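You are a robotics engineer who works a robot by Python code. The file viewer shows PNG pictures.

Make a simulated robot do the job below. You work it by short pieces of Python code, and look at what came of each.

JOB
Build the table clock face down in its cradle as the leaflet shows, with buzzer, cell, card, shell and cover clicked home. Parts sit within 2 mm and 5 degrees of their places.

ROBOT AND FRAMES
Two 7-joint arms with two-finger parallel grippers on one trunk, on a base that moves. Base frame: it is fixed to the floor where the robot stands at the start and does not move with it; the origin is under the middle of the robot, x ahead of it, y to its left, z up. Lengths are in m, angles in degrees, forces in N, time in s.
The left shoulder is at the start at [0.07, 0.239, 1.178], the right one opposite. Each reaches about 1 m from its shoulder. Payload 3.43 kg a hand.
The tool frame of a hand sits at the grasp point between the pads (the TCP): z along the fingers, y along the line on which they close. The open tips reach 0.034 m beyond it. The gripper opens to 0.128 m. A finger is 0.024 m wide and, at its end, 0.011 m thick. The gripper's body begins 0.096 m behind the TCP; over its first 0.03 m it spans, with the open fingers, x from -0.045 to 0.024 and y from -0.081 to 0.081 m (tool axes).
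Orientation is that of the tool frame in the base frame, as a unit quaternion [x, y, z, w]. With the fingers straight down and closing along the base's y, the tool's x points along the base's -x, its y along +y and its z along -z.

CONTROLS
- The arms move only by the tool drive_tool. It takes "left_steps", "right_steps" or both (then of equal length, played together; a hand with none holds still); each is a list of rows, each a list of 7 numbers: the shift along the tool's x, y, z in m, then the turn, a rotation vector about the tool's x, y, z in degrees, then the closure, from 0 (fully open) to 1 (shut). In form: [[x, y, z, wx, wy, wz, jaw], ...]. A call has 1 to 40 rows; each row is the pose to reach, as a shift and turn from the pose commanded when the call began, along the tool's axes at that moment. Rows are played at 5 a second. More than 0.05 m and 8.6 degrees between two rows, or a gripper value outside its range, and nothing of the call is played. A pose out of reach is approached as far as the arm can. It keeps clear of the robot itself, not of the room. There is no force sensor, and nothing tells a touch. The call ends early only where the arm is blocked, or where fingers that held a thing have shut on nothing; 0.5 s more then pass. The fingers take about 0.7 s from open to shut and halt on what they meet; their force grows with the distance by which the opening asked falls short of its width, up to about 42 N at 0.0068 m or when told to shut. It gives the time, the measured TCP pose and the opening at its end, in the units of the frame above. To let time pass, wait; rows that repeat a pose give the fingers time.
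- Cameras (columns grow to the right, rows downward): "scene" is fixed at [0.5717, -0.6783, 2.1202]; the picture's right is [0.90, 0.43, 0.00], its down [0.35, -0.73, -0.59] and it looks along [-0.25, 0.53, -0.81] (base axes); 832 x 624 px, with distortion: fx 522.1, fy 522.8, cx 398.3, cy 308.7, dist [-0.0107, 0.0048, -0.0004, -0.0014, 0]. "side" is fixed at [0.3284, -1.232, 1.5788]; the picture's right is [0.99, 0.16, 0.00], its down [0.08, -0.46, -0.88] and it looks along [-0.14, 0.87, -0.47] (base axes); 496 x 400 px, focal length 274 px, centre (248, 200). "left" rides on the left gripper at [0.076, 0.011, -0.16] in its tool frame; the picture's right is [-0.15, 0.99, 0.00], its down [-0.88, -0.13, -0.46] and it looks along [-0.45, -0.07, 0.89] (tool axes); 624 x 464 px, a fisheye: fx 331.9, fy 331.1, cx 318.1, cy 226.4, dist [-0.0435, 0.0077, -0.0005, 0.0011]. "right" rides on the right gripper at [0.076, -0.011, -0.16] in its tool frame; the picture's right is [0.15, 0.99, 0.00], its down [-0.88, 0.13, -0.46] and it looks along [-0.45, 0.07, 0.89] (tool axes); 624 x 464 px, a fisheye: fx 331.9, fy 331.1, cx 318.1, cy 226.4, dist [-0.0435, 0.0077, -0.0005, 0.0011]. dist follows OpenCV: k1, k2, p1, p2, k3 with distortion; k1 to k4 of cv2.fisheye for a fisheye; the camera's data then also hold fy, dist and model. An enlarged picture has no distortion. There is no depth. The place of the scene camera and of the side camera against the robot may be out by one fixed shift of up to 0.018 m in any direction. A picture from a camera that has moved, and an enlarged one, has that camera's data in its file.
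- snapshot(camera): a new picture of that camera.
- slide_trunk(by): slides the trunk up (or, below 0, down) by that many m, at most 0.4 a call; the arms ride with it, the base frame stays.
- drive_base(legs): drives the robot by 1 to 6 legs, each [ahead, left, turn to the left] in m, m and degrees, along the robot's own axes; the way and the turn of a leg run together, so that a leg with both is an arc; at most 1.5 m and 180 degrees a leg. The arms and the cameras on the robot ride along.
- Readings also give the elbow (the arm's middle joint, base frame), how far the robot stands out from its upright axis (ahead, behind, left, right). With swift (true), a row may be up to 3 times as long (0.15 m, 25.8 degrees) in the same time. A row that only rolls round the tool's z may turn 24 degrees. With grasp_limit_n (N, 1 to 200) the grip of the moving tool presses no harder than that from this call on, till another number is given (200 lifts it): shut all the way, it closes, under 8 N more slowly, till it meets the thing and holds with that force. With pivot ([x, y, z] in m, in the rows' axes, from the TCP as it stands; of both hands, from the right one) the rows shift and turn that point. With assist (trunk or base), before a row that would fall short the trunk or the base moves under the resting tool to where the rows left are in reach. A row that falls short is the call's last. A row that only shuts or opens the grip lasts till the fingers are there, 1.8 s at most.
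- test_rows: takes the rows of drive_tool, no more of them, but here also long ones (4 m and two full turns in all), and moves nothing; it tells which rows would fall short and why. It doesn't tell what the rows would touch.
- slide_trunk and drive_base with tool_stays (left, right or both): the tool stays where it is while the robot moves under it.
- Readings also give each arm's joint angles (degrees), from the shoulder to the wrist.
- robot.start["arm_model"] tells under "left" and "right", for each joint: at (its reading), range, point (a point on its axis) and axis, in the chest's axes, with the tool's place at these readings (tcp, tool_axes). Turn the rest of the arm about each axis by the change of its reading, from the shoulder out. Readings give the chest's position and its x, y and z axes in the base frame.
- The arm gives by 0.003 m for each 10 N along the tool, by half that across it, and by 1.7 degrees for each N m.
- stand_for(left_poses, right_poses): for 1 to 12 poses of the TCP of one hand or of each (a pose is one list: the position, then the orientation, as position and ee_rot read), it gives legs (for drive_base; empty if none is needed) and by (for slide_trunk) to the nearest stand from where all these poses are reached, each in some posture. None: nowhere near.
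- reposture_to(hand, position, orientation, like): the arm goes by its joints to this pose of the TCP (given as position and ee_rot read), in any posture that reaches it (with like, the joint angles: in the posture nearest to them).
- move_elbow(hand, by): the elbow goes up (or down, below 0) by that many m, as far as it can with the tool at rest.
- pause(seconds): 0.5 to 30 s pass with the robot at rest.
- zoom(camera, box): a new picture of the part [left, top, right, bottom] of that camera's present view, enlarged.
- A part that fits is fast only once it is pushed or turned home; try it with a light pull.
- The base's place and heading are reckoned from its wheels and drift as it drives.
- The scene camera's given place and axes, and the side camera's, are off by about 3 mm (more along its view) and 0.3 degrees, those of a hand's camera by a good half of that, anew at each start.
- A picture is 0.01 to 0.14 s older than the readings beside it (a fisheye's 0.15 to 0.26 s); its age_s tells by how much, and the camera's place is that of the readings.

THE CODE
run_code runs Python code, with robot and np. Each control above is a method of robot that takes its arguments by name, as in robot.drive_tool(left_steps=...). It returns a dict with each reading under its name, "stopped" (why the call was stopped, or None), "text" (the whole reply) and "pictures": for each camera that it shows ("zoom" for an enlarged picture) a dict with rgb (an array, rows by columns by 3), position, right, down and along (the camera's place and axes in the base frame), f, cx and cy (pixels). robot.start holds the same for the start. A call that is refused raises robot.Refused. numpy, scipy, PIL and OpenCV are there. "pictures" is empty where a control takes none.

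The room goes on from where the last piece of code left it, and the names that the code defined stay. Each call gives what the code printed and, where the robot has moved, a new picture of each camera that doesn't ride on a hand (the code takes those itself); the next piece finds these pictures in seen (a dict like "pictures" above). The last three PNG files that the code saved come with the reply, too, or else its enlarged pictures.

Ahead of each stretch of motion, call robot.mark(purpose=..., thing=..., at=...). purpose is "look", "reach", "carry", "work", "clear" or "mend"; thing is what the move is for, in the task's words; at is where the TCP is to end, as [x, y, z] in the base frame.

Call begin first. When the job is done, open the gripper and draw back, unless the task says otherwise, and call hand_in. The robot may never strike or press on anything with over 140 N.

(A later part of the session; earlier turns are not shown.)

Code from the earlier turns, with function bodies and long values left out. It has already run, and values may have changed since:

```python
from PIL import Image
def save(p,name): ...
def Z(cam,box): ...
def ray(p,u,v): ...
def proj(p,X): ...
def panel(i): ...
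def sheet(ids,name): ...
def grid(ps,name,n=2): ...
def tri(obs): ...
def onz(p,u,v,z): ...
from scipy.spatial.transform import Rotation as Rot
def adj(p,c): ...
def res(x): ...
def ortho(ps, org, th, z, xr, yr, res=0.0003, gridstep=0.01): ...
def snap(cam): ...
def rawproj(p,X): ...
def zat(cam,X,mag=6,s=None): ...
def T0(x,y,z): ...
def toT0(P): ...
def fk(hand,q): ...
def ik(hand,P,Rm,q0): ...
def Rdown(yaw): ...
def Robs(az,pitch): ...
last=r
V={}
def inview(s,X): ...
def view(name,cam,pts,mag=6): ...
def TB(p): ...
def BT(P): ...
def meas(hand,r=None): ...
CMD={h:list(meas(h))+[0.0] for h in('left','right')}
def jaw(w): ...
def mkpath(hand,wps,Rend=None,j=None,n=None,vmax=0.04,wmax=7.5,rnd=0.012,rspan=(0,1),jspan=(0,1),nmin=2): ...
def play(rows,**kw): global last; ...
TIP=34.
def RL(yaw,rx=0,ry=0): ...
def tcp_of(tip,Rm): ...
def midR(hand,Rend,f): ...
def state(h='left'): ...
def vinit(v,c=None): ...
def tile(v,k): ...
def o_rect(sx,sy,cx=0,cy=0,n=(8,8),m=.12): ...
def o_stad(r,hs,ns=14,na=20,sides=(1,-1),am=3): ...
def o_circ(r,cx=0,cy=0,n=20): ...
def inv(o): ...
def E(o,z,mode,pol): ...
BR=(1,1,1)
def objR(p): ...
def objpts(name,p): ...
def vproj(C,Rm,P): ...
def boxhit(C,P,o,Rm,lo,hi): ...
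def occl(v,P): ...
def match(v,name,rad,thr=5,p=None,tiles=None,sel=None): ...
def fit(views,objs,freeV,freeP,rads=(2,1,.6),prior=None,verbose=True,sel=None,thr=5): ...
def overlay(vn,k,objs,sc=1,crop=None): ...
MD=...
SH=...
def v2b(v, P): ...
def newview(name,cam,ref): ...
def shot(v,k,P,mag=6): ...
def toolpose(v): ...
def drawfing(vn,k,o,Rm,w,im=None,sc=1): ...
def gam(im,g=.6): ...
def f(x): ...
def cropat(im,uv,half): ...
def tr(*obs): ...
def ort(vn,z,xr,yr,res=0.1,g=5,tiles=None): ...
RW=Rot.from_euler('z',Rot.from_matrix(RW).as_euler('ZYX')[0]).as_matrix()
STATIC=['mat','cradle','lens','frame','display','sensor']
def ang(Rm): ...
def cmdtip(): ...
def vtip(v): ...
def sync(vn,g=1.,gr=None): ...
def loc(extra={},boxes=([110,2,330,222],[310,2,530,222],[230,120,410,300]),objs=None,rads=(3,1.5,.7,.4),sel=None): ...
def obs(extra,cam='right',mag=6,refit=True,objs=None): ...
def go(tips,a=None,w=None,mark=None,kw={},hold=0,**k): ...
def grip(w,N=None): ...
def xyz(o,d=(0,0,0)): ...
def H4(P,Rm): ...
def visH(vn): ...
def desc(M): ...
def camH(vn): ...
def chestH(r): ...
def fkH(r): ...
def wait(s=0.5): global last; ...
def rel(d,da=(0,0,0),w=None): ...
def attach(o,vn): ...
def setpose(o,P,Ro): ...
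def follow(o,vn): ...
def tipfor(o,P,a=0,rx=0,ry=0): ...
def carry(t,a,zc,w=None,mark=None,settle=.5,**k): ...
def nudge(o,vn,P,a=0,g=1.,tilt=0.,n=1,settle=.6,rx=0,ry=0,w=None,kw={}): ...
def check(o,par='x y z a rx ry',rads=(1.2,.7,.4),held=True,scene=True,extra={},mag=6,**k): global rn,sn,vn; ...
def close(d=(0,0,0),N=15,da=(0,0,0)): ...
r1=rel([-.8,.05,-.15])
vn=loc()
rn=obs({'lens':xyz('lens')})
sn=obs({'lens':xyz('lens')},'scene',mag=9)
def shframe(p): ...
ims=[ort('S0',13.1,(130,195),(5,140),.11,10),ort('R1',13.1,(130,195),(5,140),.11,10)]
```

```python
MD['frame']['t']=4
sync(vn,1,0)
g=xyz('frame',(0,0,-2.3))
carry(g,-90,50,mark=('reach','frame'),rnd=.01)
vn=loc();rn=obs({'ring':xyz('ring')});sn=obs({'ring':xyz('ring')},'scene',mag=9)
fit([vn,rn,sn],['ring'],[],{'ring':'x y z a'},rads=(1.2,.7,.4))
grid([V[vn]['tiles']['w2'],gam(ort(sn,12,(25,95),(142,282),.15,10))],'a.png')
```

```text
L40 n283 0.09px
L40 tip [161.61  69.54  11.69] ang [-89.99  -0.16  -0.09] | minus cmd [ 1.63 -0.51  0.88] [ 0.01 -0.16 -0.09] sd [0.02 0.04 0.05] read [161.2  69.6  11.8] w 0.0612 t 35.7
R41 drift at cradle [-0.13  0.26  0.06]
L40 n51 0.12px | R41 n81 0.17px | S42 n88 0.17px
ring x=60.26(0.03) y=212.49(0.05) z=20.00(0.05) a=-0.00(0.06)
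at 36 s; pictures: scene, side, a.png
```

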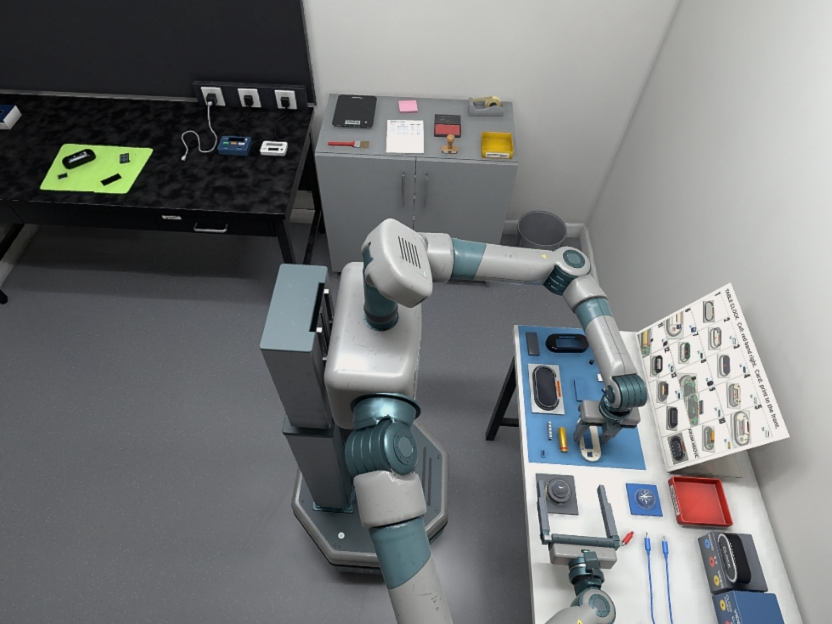

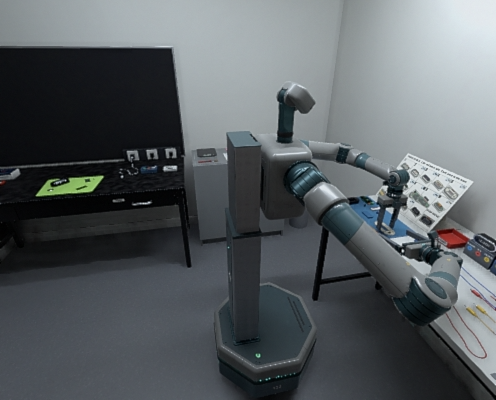

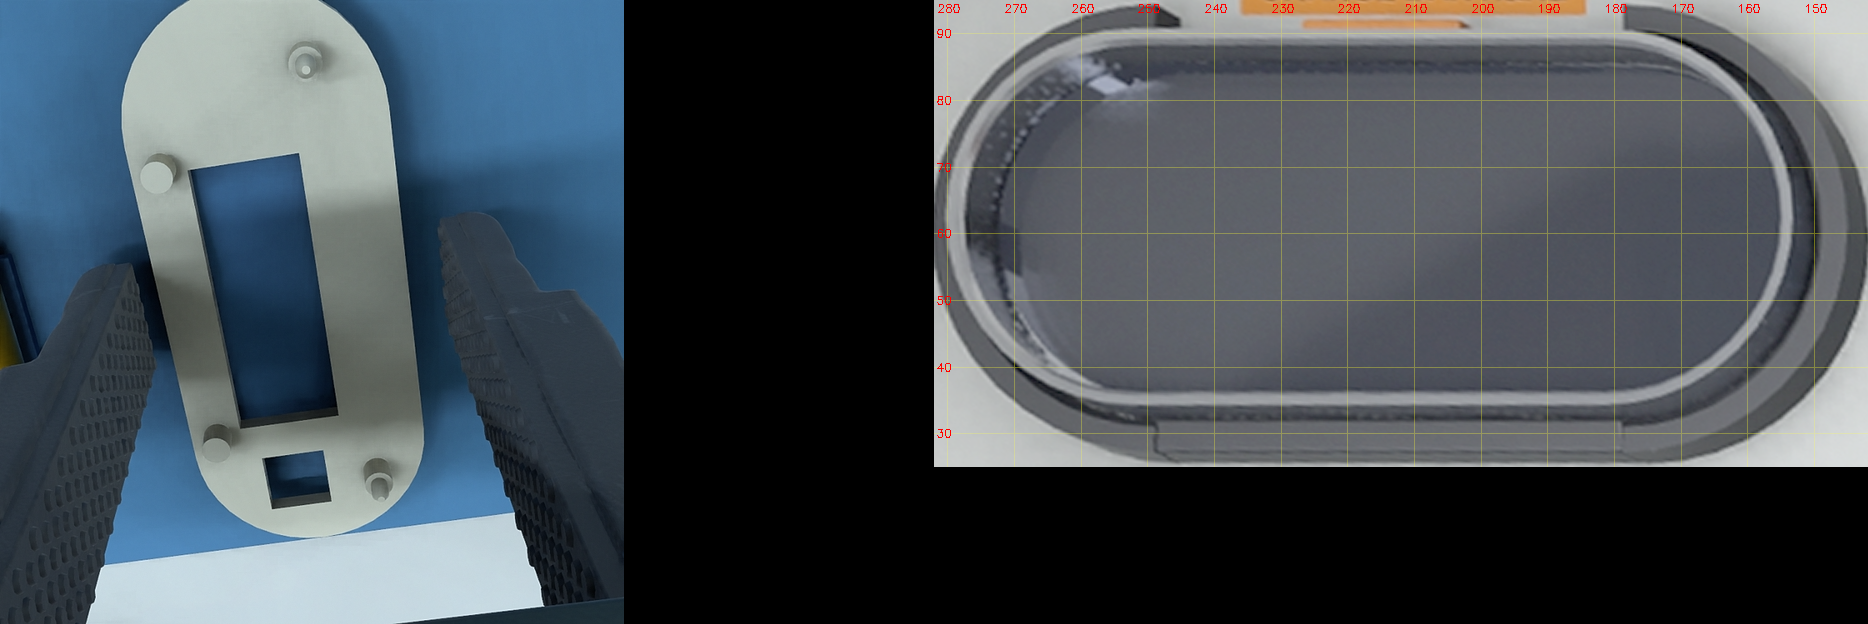

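```python
STATIC.remove('frame')
close([-1.6,.4,-1.0],14)
vn=loc();MD['frame']['x']=vtip(vn)[0][0];fit([vn],['frame'],[],{'frame':'x y a'},rads=(1,.5));attach('frame',vn)
if 0.047<last['left_gripper_width']<0.052:
    sync(vn,.5,0)
    RC=xyz('ring');t,a=tipfor('frame',RC+[0,0,4+3.5])
    carry(t,a,48,mark=('carry','frame',t-[0,0,5]),rnd=.008)
    check('frame')
    grid([overlay(vn,'w2',['frame']),overlay(rn,'frame',['frame'])],'a.png')
```

```text
width 0.0499
L43 n173 0.07px
L43 tip [159.21  70.54  10.23] ang [-89.97  -0.06   0.03] | minus cmd [0.82 0.09 0.42] [ 0.03 -0.06  0.03] sd [0.08 0.06 0.05] read [159.3  71.7   9.6] w 0.0499 t 37.0
L43 n91 0.49px
frame x=159.14(0.04) y=69.88(0.05) a=-0.08(0.07)
in hand [-0.07 -0.66  2.88] [ 0.06 -0.03 -0.1 ]
L44 n281 0.06px
L44 tip [ 60.13 212.02  25.96] ang [-89.94   0.07   0.1 ] | minus cmd [-0.19 -1.12  1.34] [-0.05  0.12  0.06] sd [0.04 0.08 0.09] read [ 59.9 211.2  26.4] w 0.0498 t 39.9
R45 drift at cradle [ 0.09 -0.24 -0.09]
L44 n81 0.17px | R45 n47 0.18px | S46 n61 0.19px
frame x=60.23(0.04) y=211.70(0.04) z=29.39(0.04) a=-0.09(0.07) rx=0.12(0.06) ry=1.54(0.29)
in hand [ 0.09 -0.32  3.43] [ 0.05  1.44 -0.14]
at 40 s; pictures: scene, side, a.png
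```

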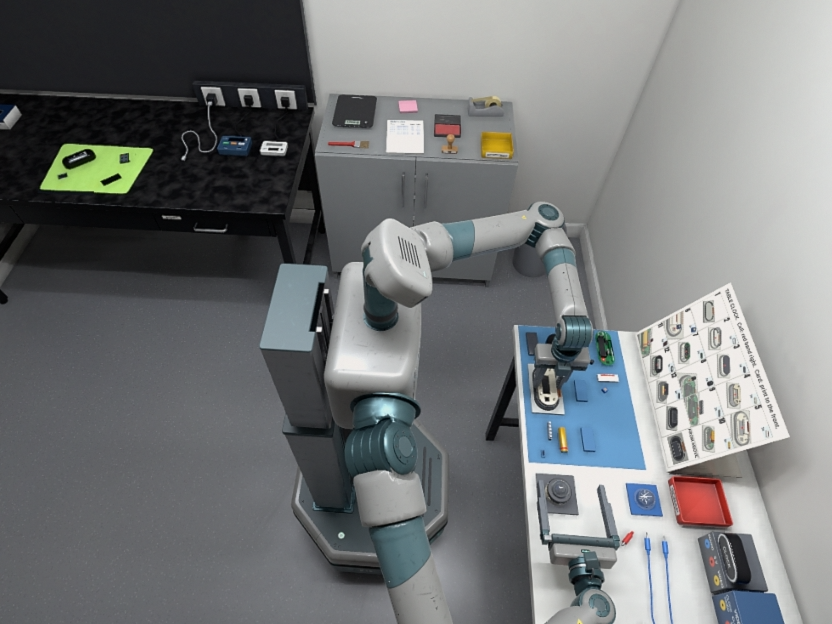

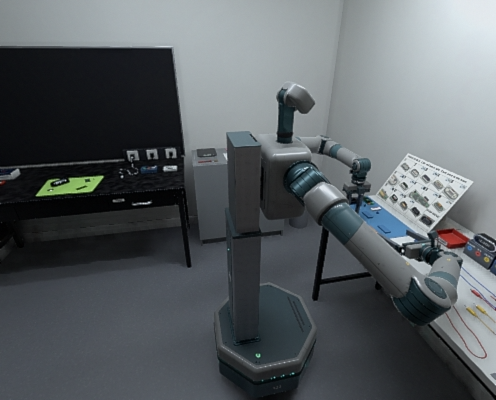

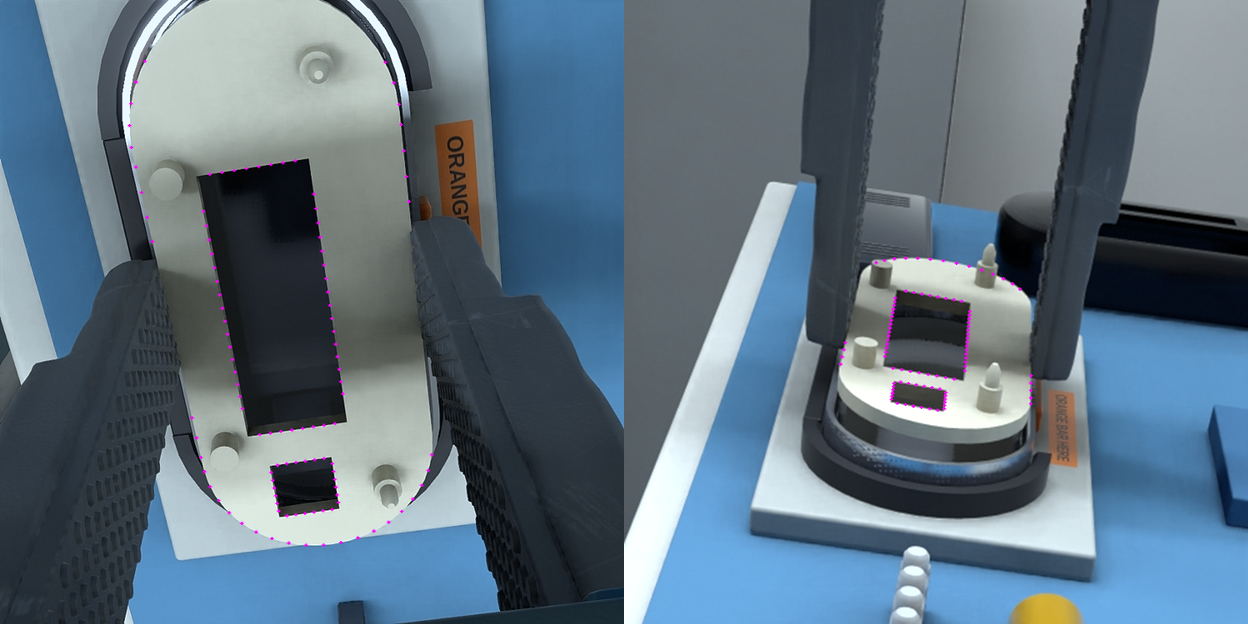

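```python
nudge('frame',vn,RC+[0,0,4.1],n=2)
check('frame',scene=False)
Image.new('RGB',(8,8)).save('a.png')
```

```text
nudge [ 0.03  0.79 -5.29] [ 0.09  0.   -0.  ]
L47 n297 0.08px
L47 tip [ 61.09 213.22  20.88] ang [-89.95   0.07   0.11] | minus cmd [ 0.74 -0.71  1.56] [-0.14  0.13  0.07] sd [0.03 0.07 0.08] read [ 60.3 211.9  21.1] w 0.0498 t 41.4
R48 drift at cradle [-0.03 -0.07  0.02]
L47 n80 0.16px | R48 n46 0.11px
frame x=61.17(0.04) y=212.89(0.04) z=24.35(0.05) a=-0.11(0.06) rx=0.15(0.06) ry=1.56(0.32)
in hand [ 0.08 -0.33  3.47] [ 0.07  1.45 -0.16]
at 41 s; pictures: scene, side, a.png
```

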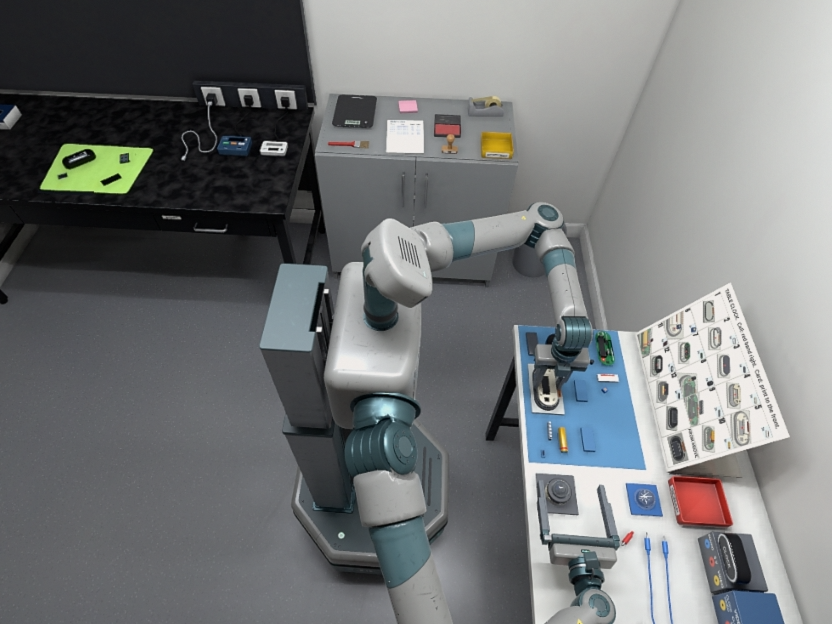

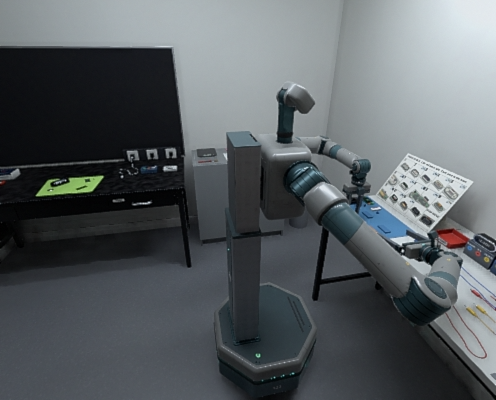

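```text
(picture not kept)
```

```python
def step(d,da=(0,0,0),n=1,s=.6):
    global vn
    t0,a0=vtip(vn);d=np.array(d,float);da=np.array(da,float)
    play(dict(left=[rel(d*(i+1)/n,da*(i+1)/n) for i in range(n)]));wait(s);vn=loc();t,a=vtip(vn)
    print('asked',d,'got',(t-t0).round(2),(a-a0).round(2))
def blank(): Image.new('RGB',(8,8)).save('a.png')
step([-.8,-.35,-.4],n=3);follow('frame',vn);print(xyz('frame')-RC);blank()
```

```text
L49 n299 0.07px
L49 tip [ 60.12 213.18  20.65] ang [-89.95   0.04   0.04] | minus cmd [ 0.57 -0.4   1.72] [-0.14  0.1   0.01] sd [0.03 0.07 0.08] read [ 58.9 212.   21.3] w 0.0498 t 42.7
asked [-0.8  -0.35 -0.4 ] got [-0.97 -0.05 -0.24] [-0.   -0.03 -0.07]
[-0.0592  0.357   4.1177]
at 43 s; pictures: scene, side, a.png
```

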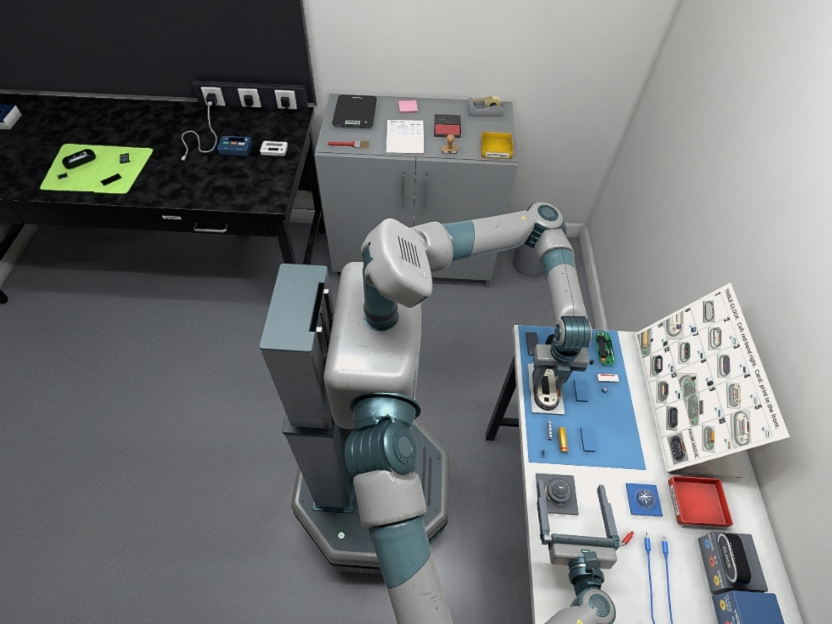

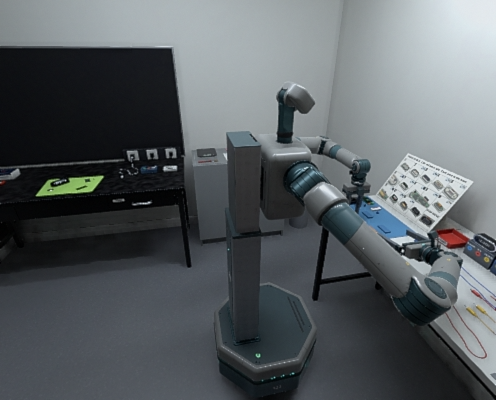

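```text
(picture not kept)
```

```python
robot.mark(purpose='clear',thing='frame',at=TB([60,212,80]).tolist())
sync(vn,.5,0)
grip(66)
g=xyz('display',(1.5,0,-3.8));print(g,MD['display'])
carry(g,-90+MD['display']['a']-90,48,mark=('reach','display'),rnd=.008)
STATIC.remove('display')
MD['frame'].update(x=60.2,y=212.7,z=16,a=0,rx=0,ry=0)
check('frame',held=False,rads=(2,1,.5))
grid([V[vn]['snap'],overlay(rn,'frame',['frame']),overlay(sn,'frame',['frame'])[:,100:724]],'a.png',3)
```

```text
width 0.0658
[241.3259 258.1325   5.1585] {'x': np.float64(241.3741746389309), 'y': np.float64(256.6332533053474), 'z': np.float64(8.958488539509041), 'a': np.float64(91.84420859101766), 'sx': np.float64(21.142102080419832), 'sy': np.float64(57.17925438157037), 'bx': np.float64(7.224398517467588), 'bsx': np.float64(4.480855169622277), 'bsy': np.float64(39.99115775425489), 'bz': np.float64(0.814796117504312)}
L50 n247 0.16px
L50 tip [242.01 256.82   6.08] ang [-88.14  -0.04  -0.06] | minus cmd [ 0.68 -1.31  0.92] [ 0.01 -0.04 -0.06] sd [0.03 0.03 0.08] read [241.6 255.9   7.1] w 0.0658 t 46.5
R51 drift at cradle [-0.04  0.39  0.12]
L50 n57 0.13px | R51 n53 0.18px | S52 n105 0.19px
frame x=60.08(0.04) y=212.92(0.06) z=15.47(0.04) a=0.12(0.10) rx=-0.10(0.07) ry=-0.05(0.18)
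at 46 s; pictures: scene, side, a.png
```

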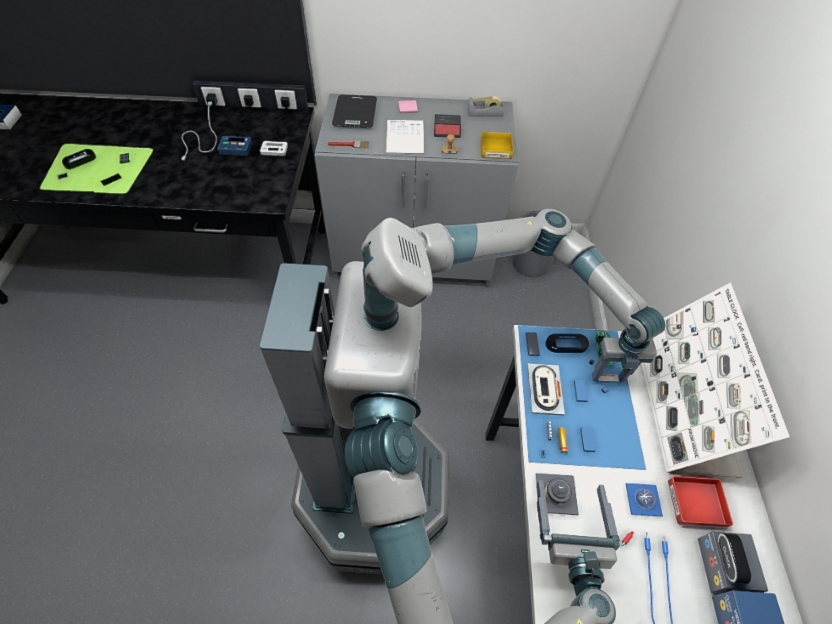

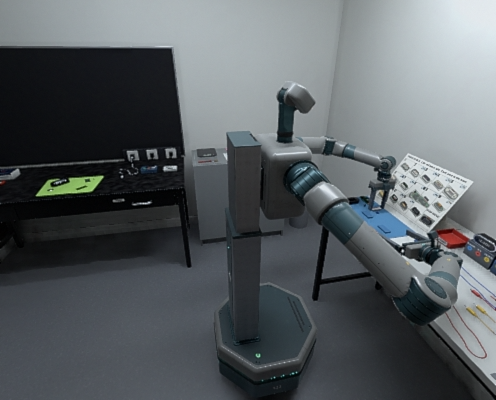

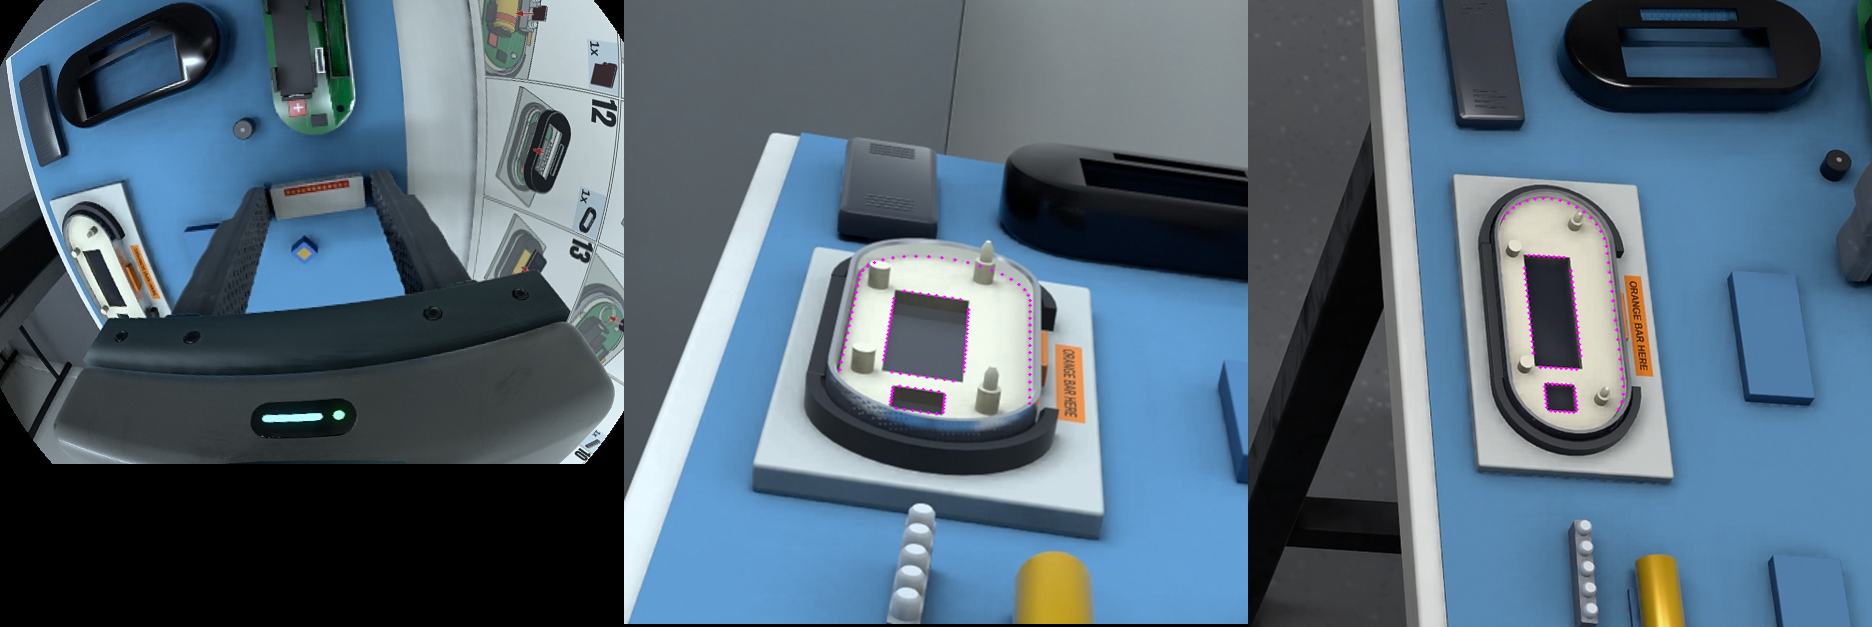

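```python
MD['frame'].update(rx=0,ry=0)
close([-.7,1.3,-.6],12)
vn=loc();MD['display']['x']=vtip(vn)[0][0];fit([vn],['display'],[],{'display':'x y a'},rads=(1,.5));attach('display',vn)
if 0.054<last['left_gripper_width']<0.059:
    sync(vn,.5,0);F=MD['frame']
    DT=xyz('frame',(F['wx'],0,5));t,a=tipfor('display',DT+[0,0,4+3.5],F['a']);print(t,a)
    carry(t,a,52,mark=('carry','display',t-[0,0,7.5]),rnd=.008,wmax=8.4,rspan=(.1,.88))
    def ang(Rm):
        D=Rm@np.diag([-1.,1,-1]);z=D[:,2];rv=np.cross([0,0,1.],z);rv*=np.arcsin(min(1,np.linalg.norm(rv)))/max(np.linalg.norm(rv),1e-12)
        Y=Rot.from_rotvec(-rv).as_matrix()@D;r=np.degrees([np.arctan2(Y[1,0],Y[0,0]),rv[0],rv[1]]);r[0]-=360*(r[0]>135);return r
    check('display')
    grid([overlay(vn,'w2',['display','frame']),overlay(rn,'display',['display']),overlay(sn,'display',['display'])[:,100:724]],'a.png',3)
```

```text
width 0.0565
L53 n253 0.16px
L53 tip [240.56 259.17   4.84] ang [-88.14   0.07   0.04] | minus cmd [-0.06 -0.27  0.28] [0.02 0.07 0.04] sd [0.03 0.03 0.07] read [239.  258.9   5.3] w 0.0565 t 47.5
L53 n48 0.05px
display x=240.68(0.11) y=256.65(0.03) a=91.74(0.15)
in hand [ 0.04 -2.51  4.12] [-0.09  0.03 89.88]
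[ 59.0818 212.9659  23.8548] [-179.7586    0.042    -0.0748]
L54 n185 0.07px
L54 tip [ 59.03 214.04  23.35] ang [-179.67   -0.11   -0.09] | minus cmd [-0.06  1.07 -0.5 ] [ 0.09 -0.15 -0.02] sd [0.04 0.05 0.09] read [ 58.7 213.7  22.7] w 0.0565 t 51.9
R55 drift at cradle [ 0.18 -0.54  0.06]
L54 n48 0.06px
display x=56.81(0.40) y=213.98(0.15) z=28.20(0.95) a=0.20(1.11) rx=-0.15(2.62) ry=-0.79(0.76)
in hand [ 0.05 -2.21  4.85] [ 0.51 -0.59 89.87]
at 52 s; pictures: scene, side, a.png
```

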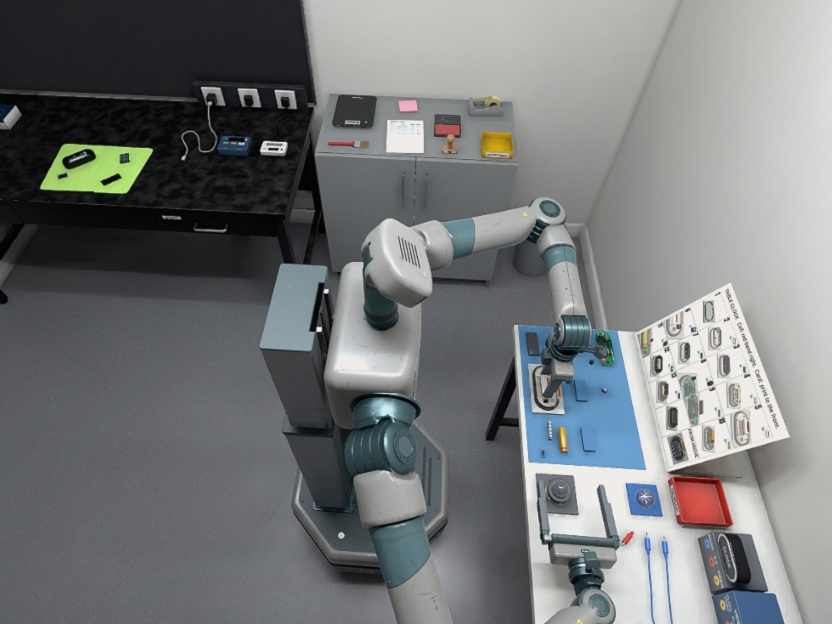

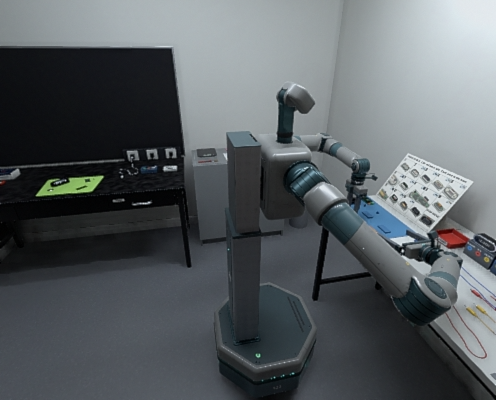

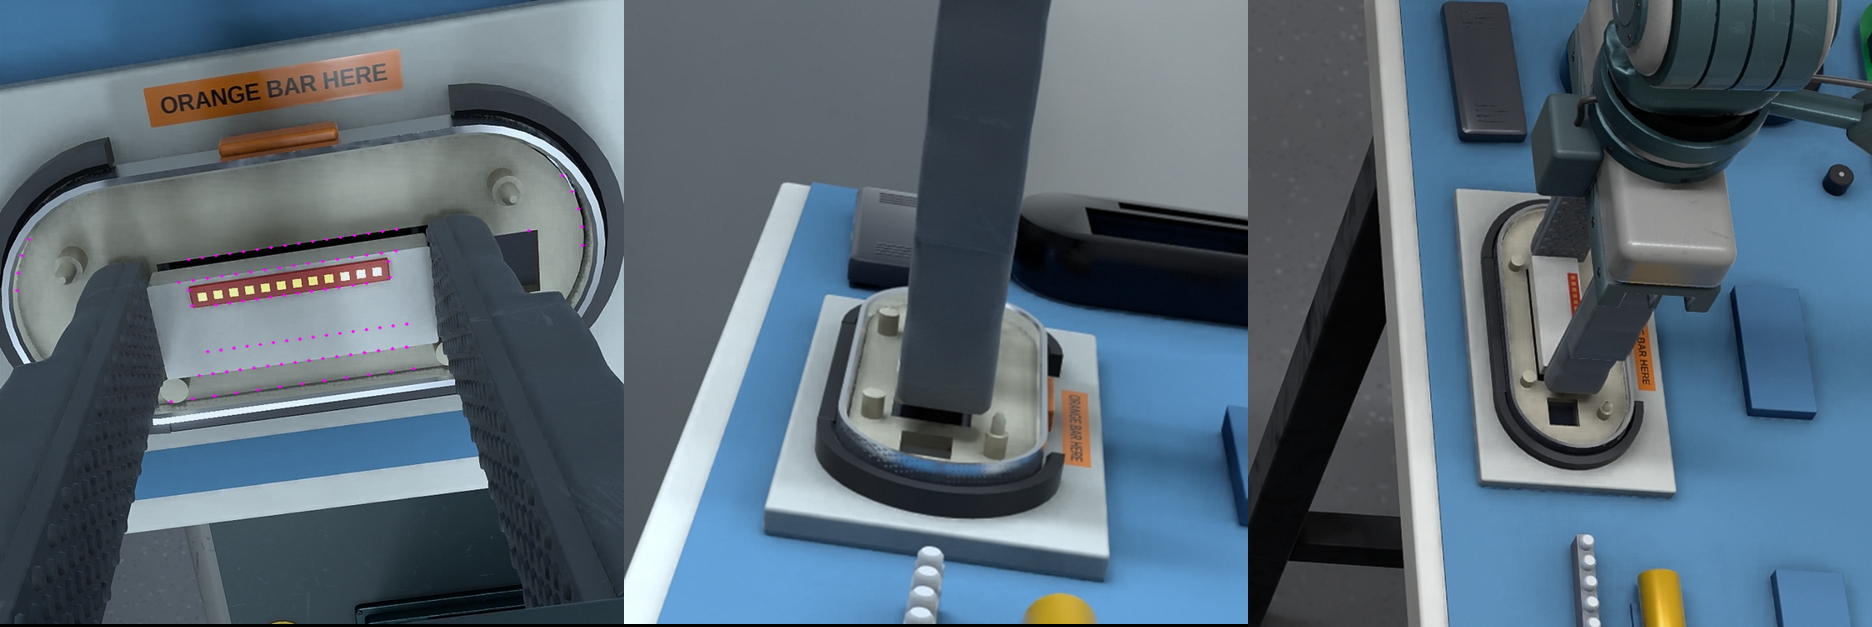

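```python
src=open('vis.py').read().replace("((-48,-85,-150),(25,85,-94))","((-26,-84,-150),(26,84,-95)),((-47,-22,-150),(0,22,-100))")
src=src.replace("else: g=4","else: g=3")
open('vis.py','w').write(src);exec(src)
fit([vn,rn,sn],['display'],[],{'display':'x y z a rx ry'},rads=(1,.6,.4),prior={('display','rx'):(0,.5)});attach('display',vn)
print(DT-xyz('display'))
d=DT+[0,0,4.9]-xyz('display');step(d,n=3);follow('display',vn);print(xyz('display')-DT,MD['display']['a']);blank()
```

```text
L54 n48 0.09px | S56 n17 0.05px
display x=56.51(0.08) y=214.04(0.12) z=27.48(0.18) a=0.14(0.21) rx=0.00(0.42) ry=-0.35(0.50)
in hand [-0.   -2.51  4.13] [ 0.29 -0.11 89.81]
[ 0.0548 -1.1213 -7.0106]
L57 n189 0.06px
L57 tip [ 57.82 212.51  21.98] ang [-179.66   -0.11   -0.08] | minus cmd [-1.31  0.66  0.24] [ 0.1  -0.16 -0.  ] sd [0.04 0.04 0.08] read [ 57.1 212.6  22.4] w 0.0565 t 53.5
asked [ 0.0548 -1.1213 -2.1106] got [-1.2  -1.53 -1.37] [ 0.01 -0.01  0.02]
[-1.2548 -0.4116  5.6385] 0.14875729227448056
at 53 s; pictures: scene, side, a.png
```

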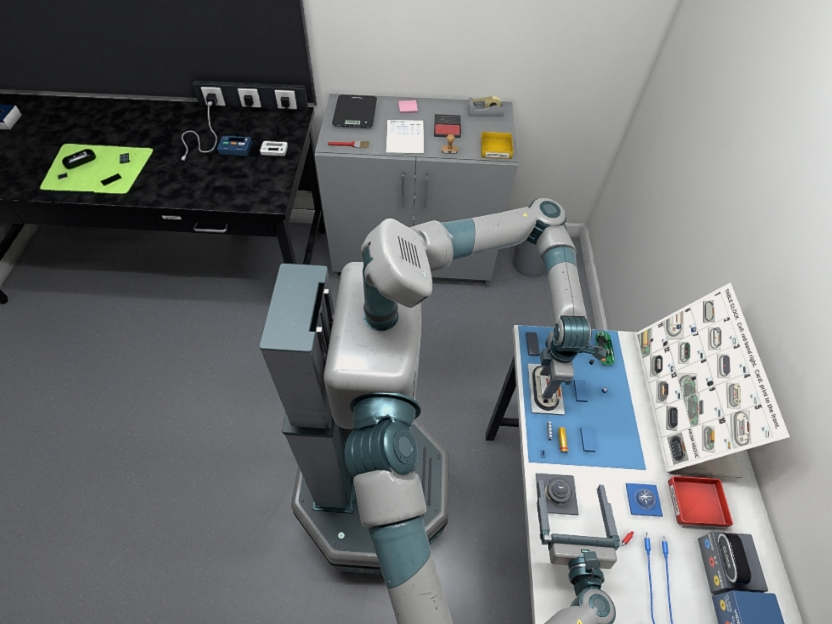

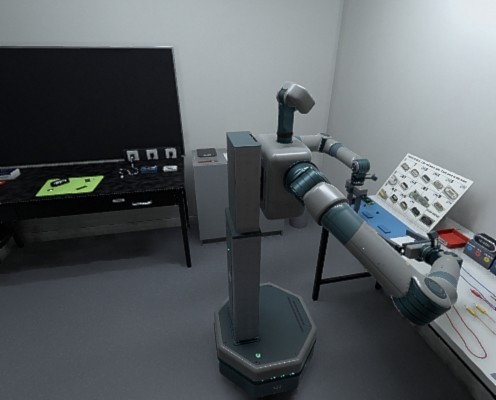

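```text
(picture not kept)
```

```python
syn={'L9':.5,'L21':.8,'L37':1,'L43':.5,'L49':.5,'L53':.5};cum=np.zeros(3);rowsE=[]
for n in [k for k in V if k[0]=='L' and int(k[1:])>=12]:
    v=V[n];P,Rm,_=v['cmd'];tc=BT(P+Rm[:,2]*.034);t,a=vtip(n);e=t-tc
    rd=desc(H4(*meas('left',v['last'])))[:3]-t;cm=desc(camH(n))[:3]-t;fkk=desc(fkH(v['last']))[:3]-t
    print(n,'%.1f'%v['last']['time'],t.round(1),'e',(e+cum).round(2),'rd',rd.round(1),'cam',cm.round(1),'fk',fkk.round(1),v['last']['left_joint angles'],v['last']['chest position'][2])
    cum=cum+syn.get(n,0)*e
```

```text
L12 12.8 [231.8 150.4   8.5] e [-0.67 -0.67  0.26] rd [-0.7 -0.9  0.8] cam [-1.3  0.4 -0.9] fk [-3.1 -0.7  3.5] [80.2, 17.1, -89.0, 80.4, 80.7, -86.2, -26.2] 1.178
L15 15.9 [ 58.8 236.4  26.4] e [-0.91 -0.98 -0.  ] rd [-0.1 -0.3  0. ] cam [-2.  -0.5 -1.3] fk [-4.1 -0.4  2.7] [79.3, 36.2, -90.0, 121.4, 78.8, -88.9, -4.4] 1.1779
L18 17.1 [ 59.7 236.7  23.6] e [-1.13 -1.77 -0.46] rd [-0. -1.  1.] cam [-0.  -0.7 -0.6] fk [-3.8 -0.1  2.6] [79.1, 36.2, -90.2, 121.1, 78.5, -88.7, -5.2] 1.1779
L21 19.0 [ 60.  237.9  16.6] e [-1.04 -1.32  0.02] rd [-0.2 -0.8  1.2] cam [-0.9  0.3 -0.8] fk [-4.2 -0.1  2.5] [78.5, 36.3, -90.6, 120.9, 77.7, -88.3, -5.5] 1.1779
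L24 22.9 [158.6 211.9   8.8] e [-2.14 -1.28 -0.14] rd [-1.8 -1.3  2. ] cam [-0.5  1.1 -0.3] fk [-4.2  0.   3.4] [79.5, 28.9, -89.9, 100.7, 79.6, -86.7, -18.2] 1.1775
L27 24.5 [159.2 211.5   9.1] e [-2.81 -1.7   0.22] rd [-1.6 -0.2  1.1] cam [-1.   0.8  0.1] fk [-4.6  0.1  2.5] [79.4, 28.9, -89.8, 100.4, 79.9, -86.6, -18.5] 1.1775
L28 27.0 [ 58.5 211.2  22.1] e [-2.49 -1.76 -1.69] rd [-1.4 -0.8  0.3] cam [-0.2  0.4 -0.5] fk [-3.7 -0.6  3.1] [79.2, 32.6, -90.5, 119.8, 78.8, -88.9, -3.0] 1.1781
L31 28.1 [ 59.2 212.4  21.3] e [-3.61 -1.39 -1.  ] rd [ 0.5 -0.1  1. ] cam [ 0.1 -0.9  0. ] fk [-3.6  0.2  3. ] [79.1, 32.8, -90.5, 119.7, 78.7, -88.9, -3.2] 1.1781
L33 29.0 [ 61.1 211.8  20.7] e [-2.57 -1.57 -0.95] rd [-0.9 -0.5  1.3] cam [-0.7 -0.9 -1. ] fk [-3.7 -0.6  3.3] [79.1, 32.6, -90.5, 119.3, 78.7, -88.8, -3.5] 1.1781
L34 30.0 [ 61.  211.8  20.9] e [-1.97 -1.61 -0.72] rd [-0.9 -0.4  1.3] cam [-0.7 -0.8 -1. ] fk [-3.5 -0.7  3.1] [79.1, 32.6, -90.5, 119.3, 78.7, -88.8, -3.4] 1.1781
L35 31.2 [ 61.  211.9  20.8] e [-1.95 -1.55 -0.76] rd [-1.  -0.4  1.3] cam [-0.7 -0.9 -1. ] fk [-3.3  0.   3.1] [79.1, 32.7, -90.5, 119.3, 78.7, -88.8, -3.4] 1.1781
L36 32.3 [ 59.8 211.9  21. ] e [-2.31 -1.55 -0.41] rd [-1.5 -1.   0.5] cam [-1.4  0.3  0.4] fk [-3.3  0.1  3.1] [79.1, 32.7, -90.5, 119.5, 78.7, -88.9, -3.3] 1.1781
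L37 32.8 [ 59.7 212.1  20.4] e [-2.48 -1.38 -1.04] rd [-0.4 -0.5  2. ] cam [-1.2 -0.   0.1] fk [-3.4  0.1  2.8] [78.9, 33.0, -90.4, 119.6, 78.6, -88.5, -3.5] 1.1781
L40 35.7 [161.6  69.5  11.7] e [-0.85 -1.89 -0.16] rd [-0.4  0.1  0.1] cam [-0.6  0.3 -0.1] fk [-4.2  0.6  3. ] [79.8, 11.1, -89.9, 88.9, 79.7, -87.7, -12.3] 1.1781
L43 37.0 [159.2  70.5  10.2] e [-1.65 -1.29 -0.62] rd [ 0.1  1.2 -0.7] cam [-1.   1.4 -0.3] fk [-3.7  0.4  3.7] [79.7, 11.2, -89.9, 89.2, 79.7, -87.8, -12.0] 1.1781
L44 39.9 [ 60.1 212.   26. ] e [-2.26 -2.46  0.51] rd [-0.2 -0.8  0.4] cam [-1.  -0.8 -0.9] fk [-4.4 -1.   2.1] [79.3, 32.6, -89.8, 119.6, 79.3, -89.6, -3.3] 1.1763
L47 41.4 [ 61.1 213.2  20.9] e [-1.33 -2.04  0.73] rd [-0.8 -1.3  0.2] cam [-1.1  0.3  0.8] fk [-3.7 -1.3  2.7] [78.9, 32.7, -90.0, 119.3, 78.7, -89.3, -3.6] 1.1763
L49 42.7 [ 60.1 213.2  20.6] e [-1.5  -1.74  0.89] rd [-1.2 -1.2  0.6] cam [-0.4 -0.2 -1.2] fk [-4.3 -0.3  1.8] [78.8, 32.8, -90.1, 119.5, 78.6, -89.3, -3.4] 1.1763
L50 46.5 [242.  256.8   6.1] e [-1.1  -2.85  0.95] rd [-0.4 -1.   1. ] cam [-1.2  0.1 -0.2] fk [-5.6  0.3  3.4] [79.9, 28.2, -88.8, 83.8, 81.3, -85.3, -32.6] 1.1789
L53 47.5 [240.6 259.2   4.8] e [-1.84 -1.8   0.32] rd [-1.6 -0.3  0.4] cam [-1.2 -0.3  0.3] fk [-5.4 -0.7  3.7] [79.8, 28.4, -88.8, 84.0, 81.3, -85.3, -32.6] 1.1789
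L54 51.9 [ 59.  214.   23.4] e [-1.87 -0.6  -0.33] rd [-0.3 -0.3 -0.7] cam [-1.2 -0.4  0.6] fk [-3.2 -1.6  2.5] [81.5, 33.0, -93.1, 120.0, 79.6, -86.7, -92.5] 1.177
L57 53.5 [ 57.8 212.5  22. ] e [-3.12 -1.01  0.41] rd [-0.8  0.1  0.4] cam [-0.8 -0.3 -1. ] fk [-2.9 -1.3  2.6] [81.4, 32.8, -93.2, 120.0, 79.5, -86.7, -92.2] 1.177
at 53 s; pictures: none, as the robot has not moved
```

```python
mu=np.array([-1.85,-1.55,-0.1]);CMD['left'][0]=CMD['left'][0]+RW@(mu-cum)/1000
def solve_step(D):
    e=vtip(vn)[0]-cmdtip()[0];d=np.array(D,float)
    for i in range(60): d=.7*d+.3*(D+min(.9,np.linalg.norm(d)/2.2)*e)
    return d
def fine(D,da=(0,0,0),n=1,s=.6):
    D=np.array(D,float);print('want',D.round(2));step(solve_step(D),da,n,s)
fine(DT+[0,0,4.55]-xyz('display'));follow('display',vn);print(xyz('display')-DT);blank()
```

```text
want [ 1.25  0.41 -1.09]
L58 n188 0.07px
L58 tip [ 58.59 213.64  21.17] ang [-179.67   -0.11   -0.08] | minus cmd [-1.07  0.96  0.51] [ 0.09 -0.15 -0.01] sd [0.04 0.04 0.09] read [ 57.9 212.7  21.1] w 0.0565 t 54.6
asked [ 0.554   0.7083 -0.8086] got [ 0.76  1.13 -0.81] [-0.  0. -0.]
[-0.4914  0.72    4.8305]
at 55 s; pictures: scene, side, a.png
```

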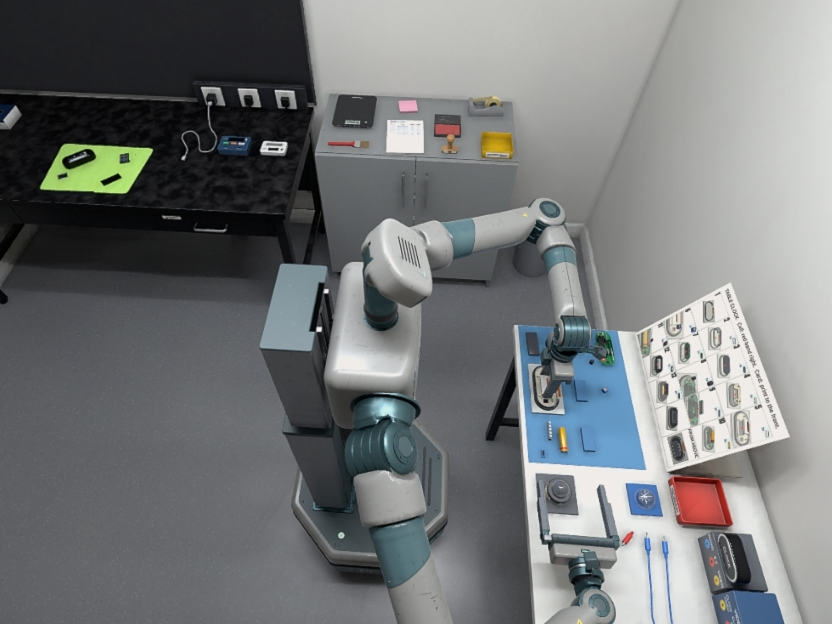

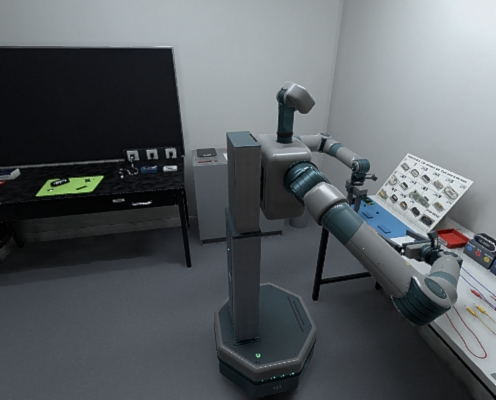

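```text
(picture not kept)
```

```python
def solve_step(D):
    e=vtip(vn)[0]-cmdtip()[0];d=np.array(D,float)
    for i in range(60): d=.7*d+.3*(D+min(.5,np.linalg.norm(d)/4)*e)
    return d
fine(DT+[0,0,4.4]-xyz('display'));follow('display',vn);print(xyz('display')-DT);blank()
```

```text
want [ 0.49 -0.72 -0.43]
L59 n188 0.06px
L59 tip [ 58.63 213.7   21.21] ang [-179.66   -0.11   -0.09] | minus cmd [-1.33  1.58  0.88] [ 0.1  -0.15 -0.01] sd [0.04 0.04 0.09] read [ 58.  212.6  21.2] w 0.0565 t 55.4
asked [ 0.3017 -0.5485 -0.3397] got [0.04 0.06 0.03] [ 0.01  0.   -0.  ]
[-0.4542  0.7843  4.8651]
at 55 s; pictures: scene, side, a.png
```

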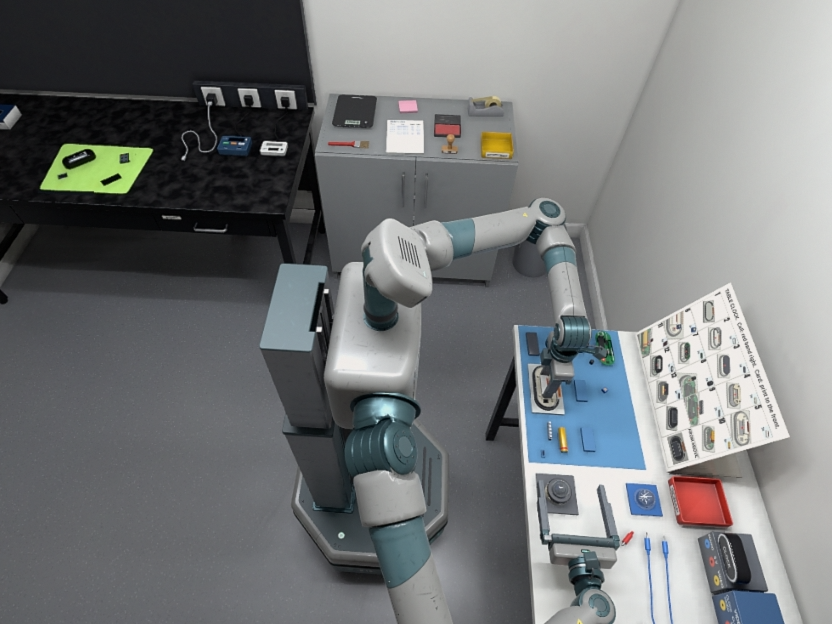

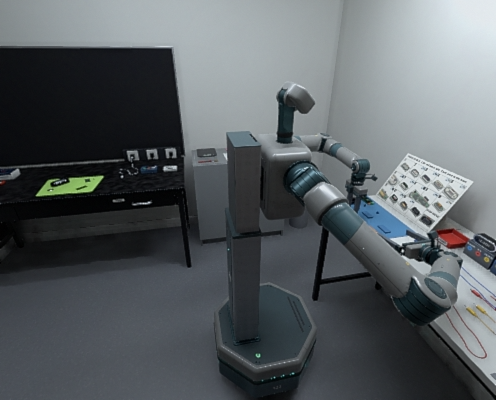

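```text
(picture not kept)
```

```python
step([.1,-.15,-.45]);follow('display',vn);print(xyz('display')-DT);blank()
```

```text
L60 n182 0.06px
L60 tip [ 59.56 212.89  20.38] ang [-179.66   -0.11   -0.08] | minus cmd [-0.49  0.91  0.51] [ 0.1  -0.15 -0.01] sd [0.04 0.04 0.09] read [ 60.  212.6  20.5] w 0.0565 t 56.5
asked [ 0.1  -0.15 -0.45] got [ 0.94 -0.81 -0.82] [ 0. -0.  0.]
[ 0.4825 -0.03    4.0408]
at 56 s; pictures: scene, side, a.png
```

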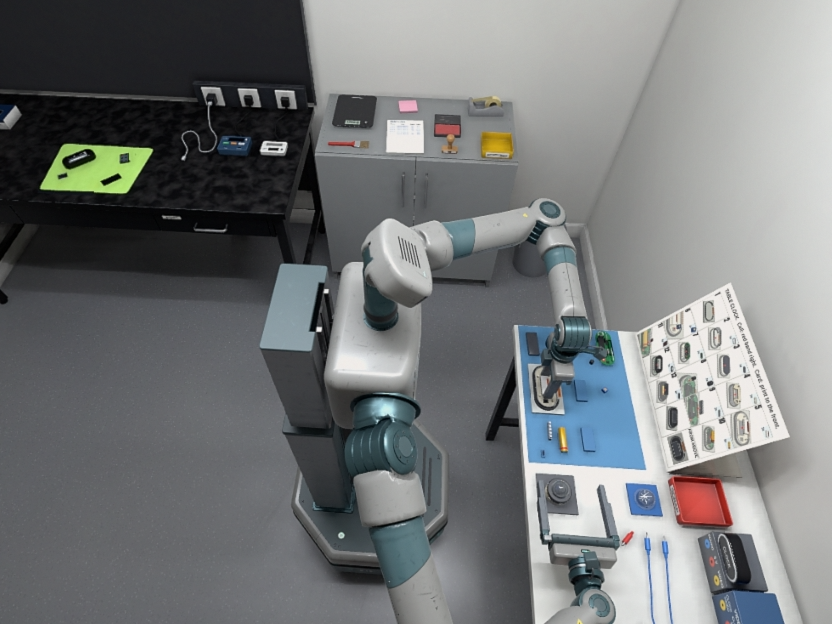

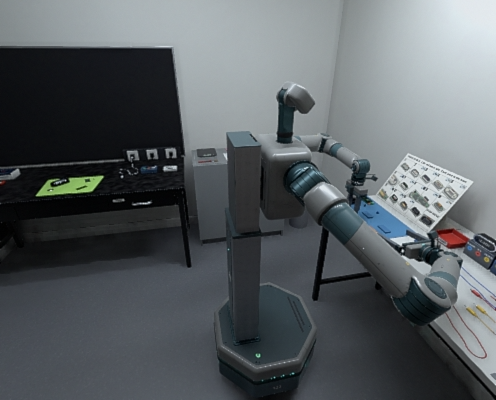

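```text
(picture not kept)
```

```python
def tstep(d=(0,0,0),rx=0,ry=0,yaw=0,**k):
    # d: shift of the TCP, tilt about the TCP
    step(np.array(d,float)+[-TIP*np.radians(ry),TIP*np.radians(rx),0],(yaw,rx,ry),**k)
    o,Rm=toolpose(V[vn]);print('tcp err',(o-BT(CMD['left'][0])).round(2))
tstep([.3,0,0],ry=.6);follow('display',vn);print(xyz('display',(0,0,-9))-DT+[0,0,9]);blank()
```

```text
L61 n203 0.24px
L61 tip [ 59.3  213.06  20.25] ang [-179.55   -0.25    0.61] | minus cmd [-0.7   1.08  0.38] [ 0.21 -0.3   0.09] sd [0.04 0.05 0.07] read [ 60.  212.7  20.8] w 0.0565 t 57.6
asked [-0.056  0.     0.   ] got [-0.26  0.17 -0.13] [ 0.11 -0.15  0.7 ]
tcp err [-0.65  1.26  0.38]
[0.2132 0.1233 3.9411]
at 58 s; pictures: scene, side, a.png
```

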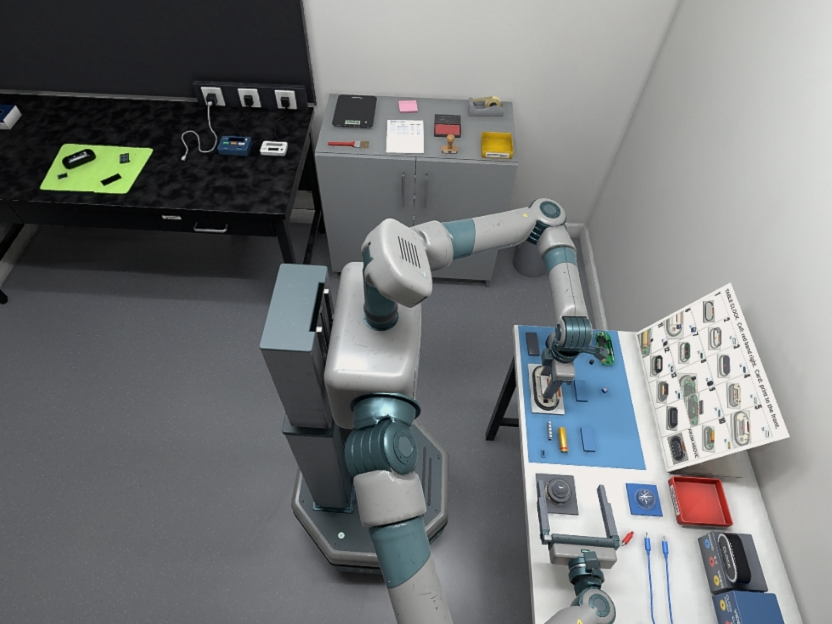

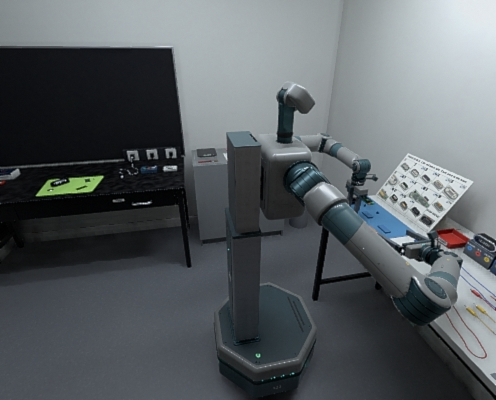

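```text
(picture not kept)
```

```python
st,H=fit([vn],STATIC,[vn],{},rads=(2,1.5,1,1,.7,.5,.4));print(vtip(vn),{k:(len(r),np.median(abs(r)).round(2)) for k,r in st.items()})
follow('display',vn);print(xyz('display',(0,0,-9))-DT+[0,0,9])
grid([overlay(vn,k,STATIC+['frame','display']) for k in('w1','w2','w4')],'a.png',3)
```

```text
L61 n204 0.24px
(array([ 59.2957, 213.0637,  20.2305]), array([-179.5356,   -0.2703,    0.6257])) {('L61', 'mat'): (90, np.float64(0.21)), ('L61', 'cradle'): (114, np.float64(0.25))}
[0.2087 0.1266 3.9197]
at 58 s; pictures: a.png
```

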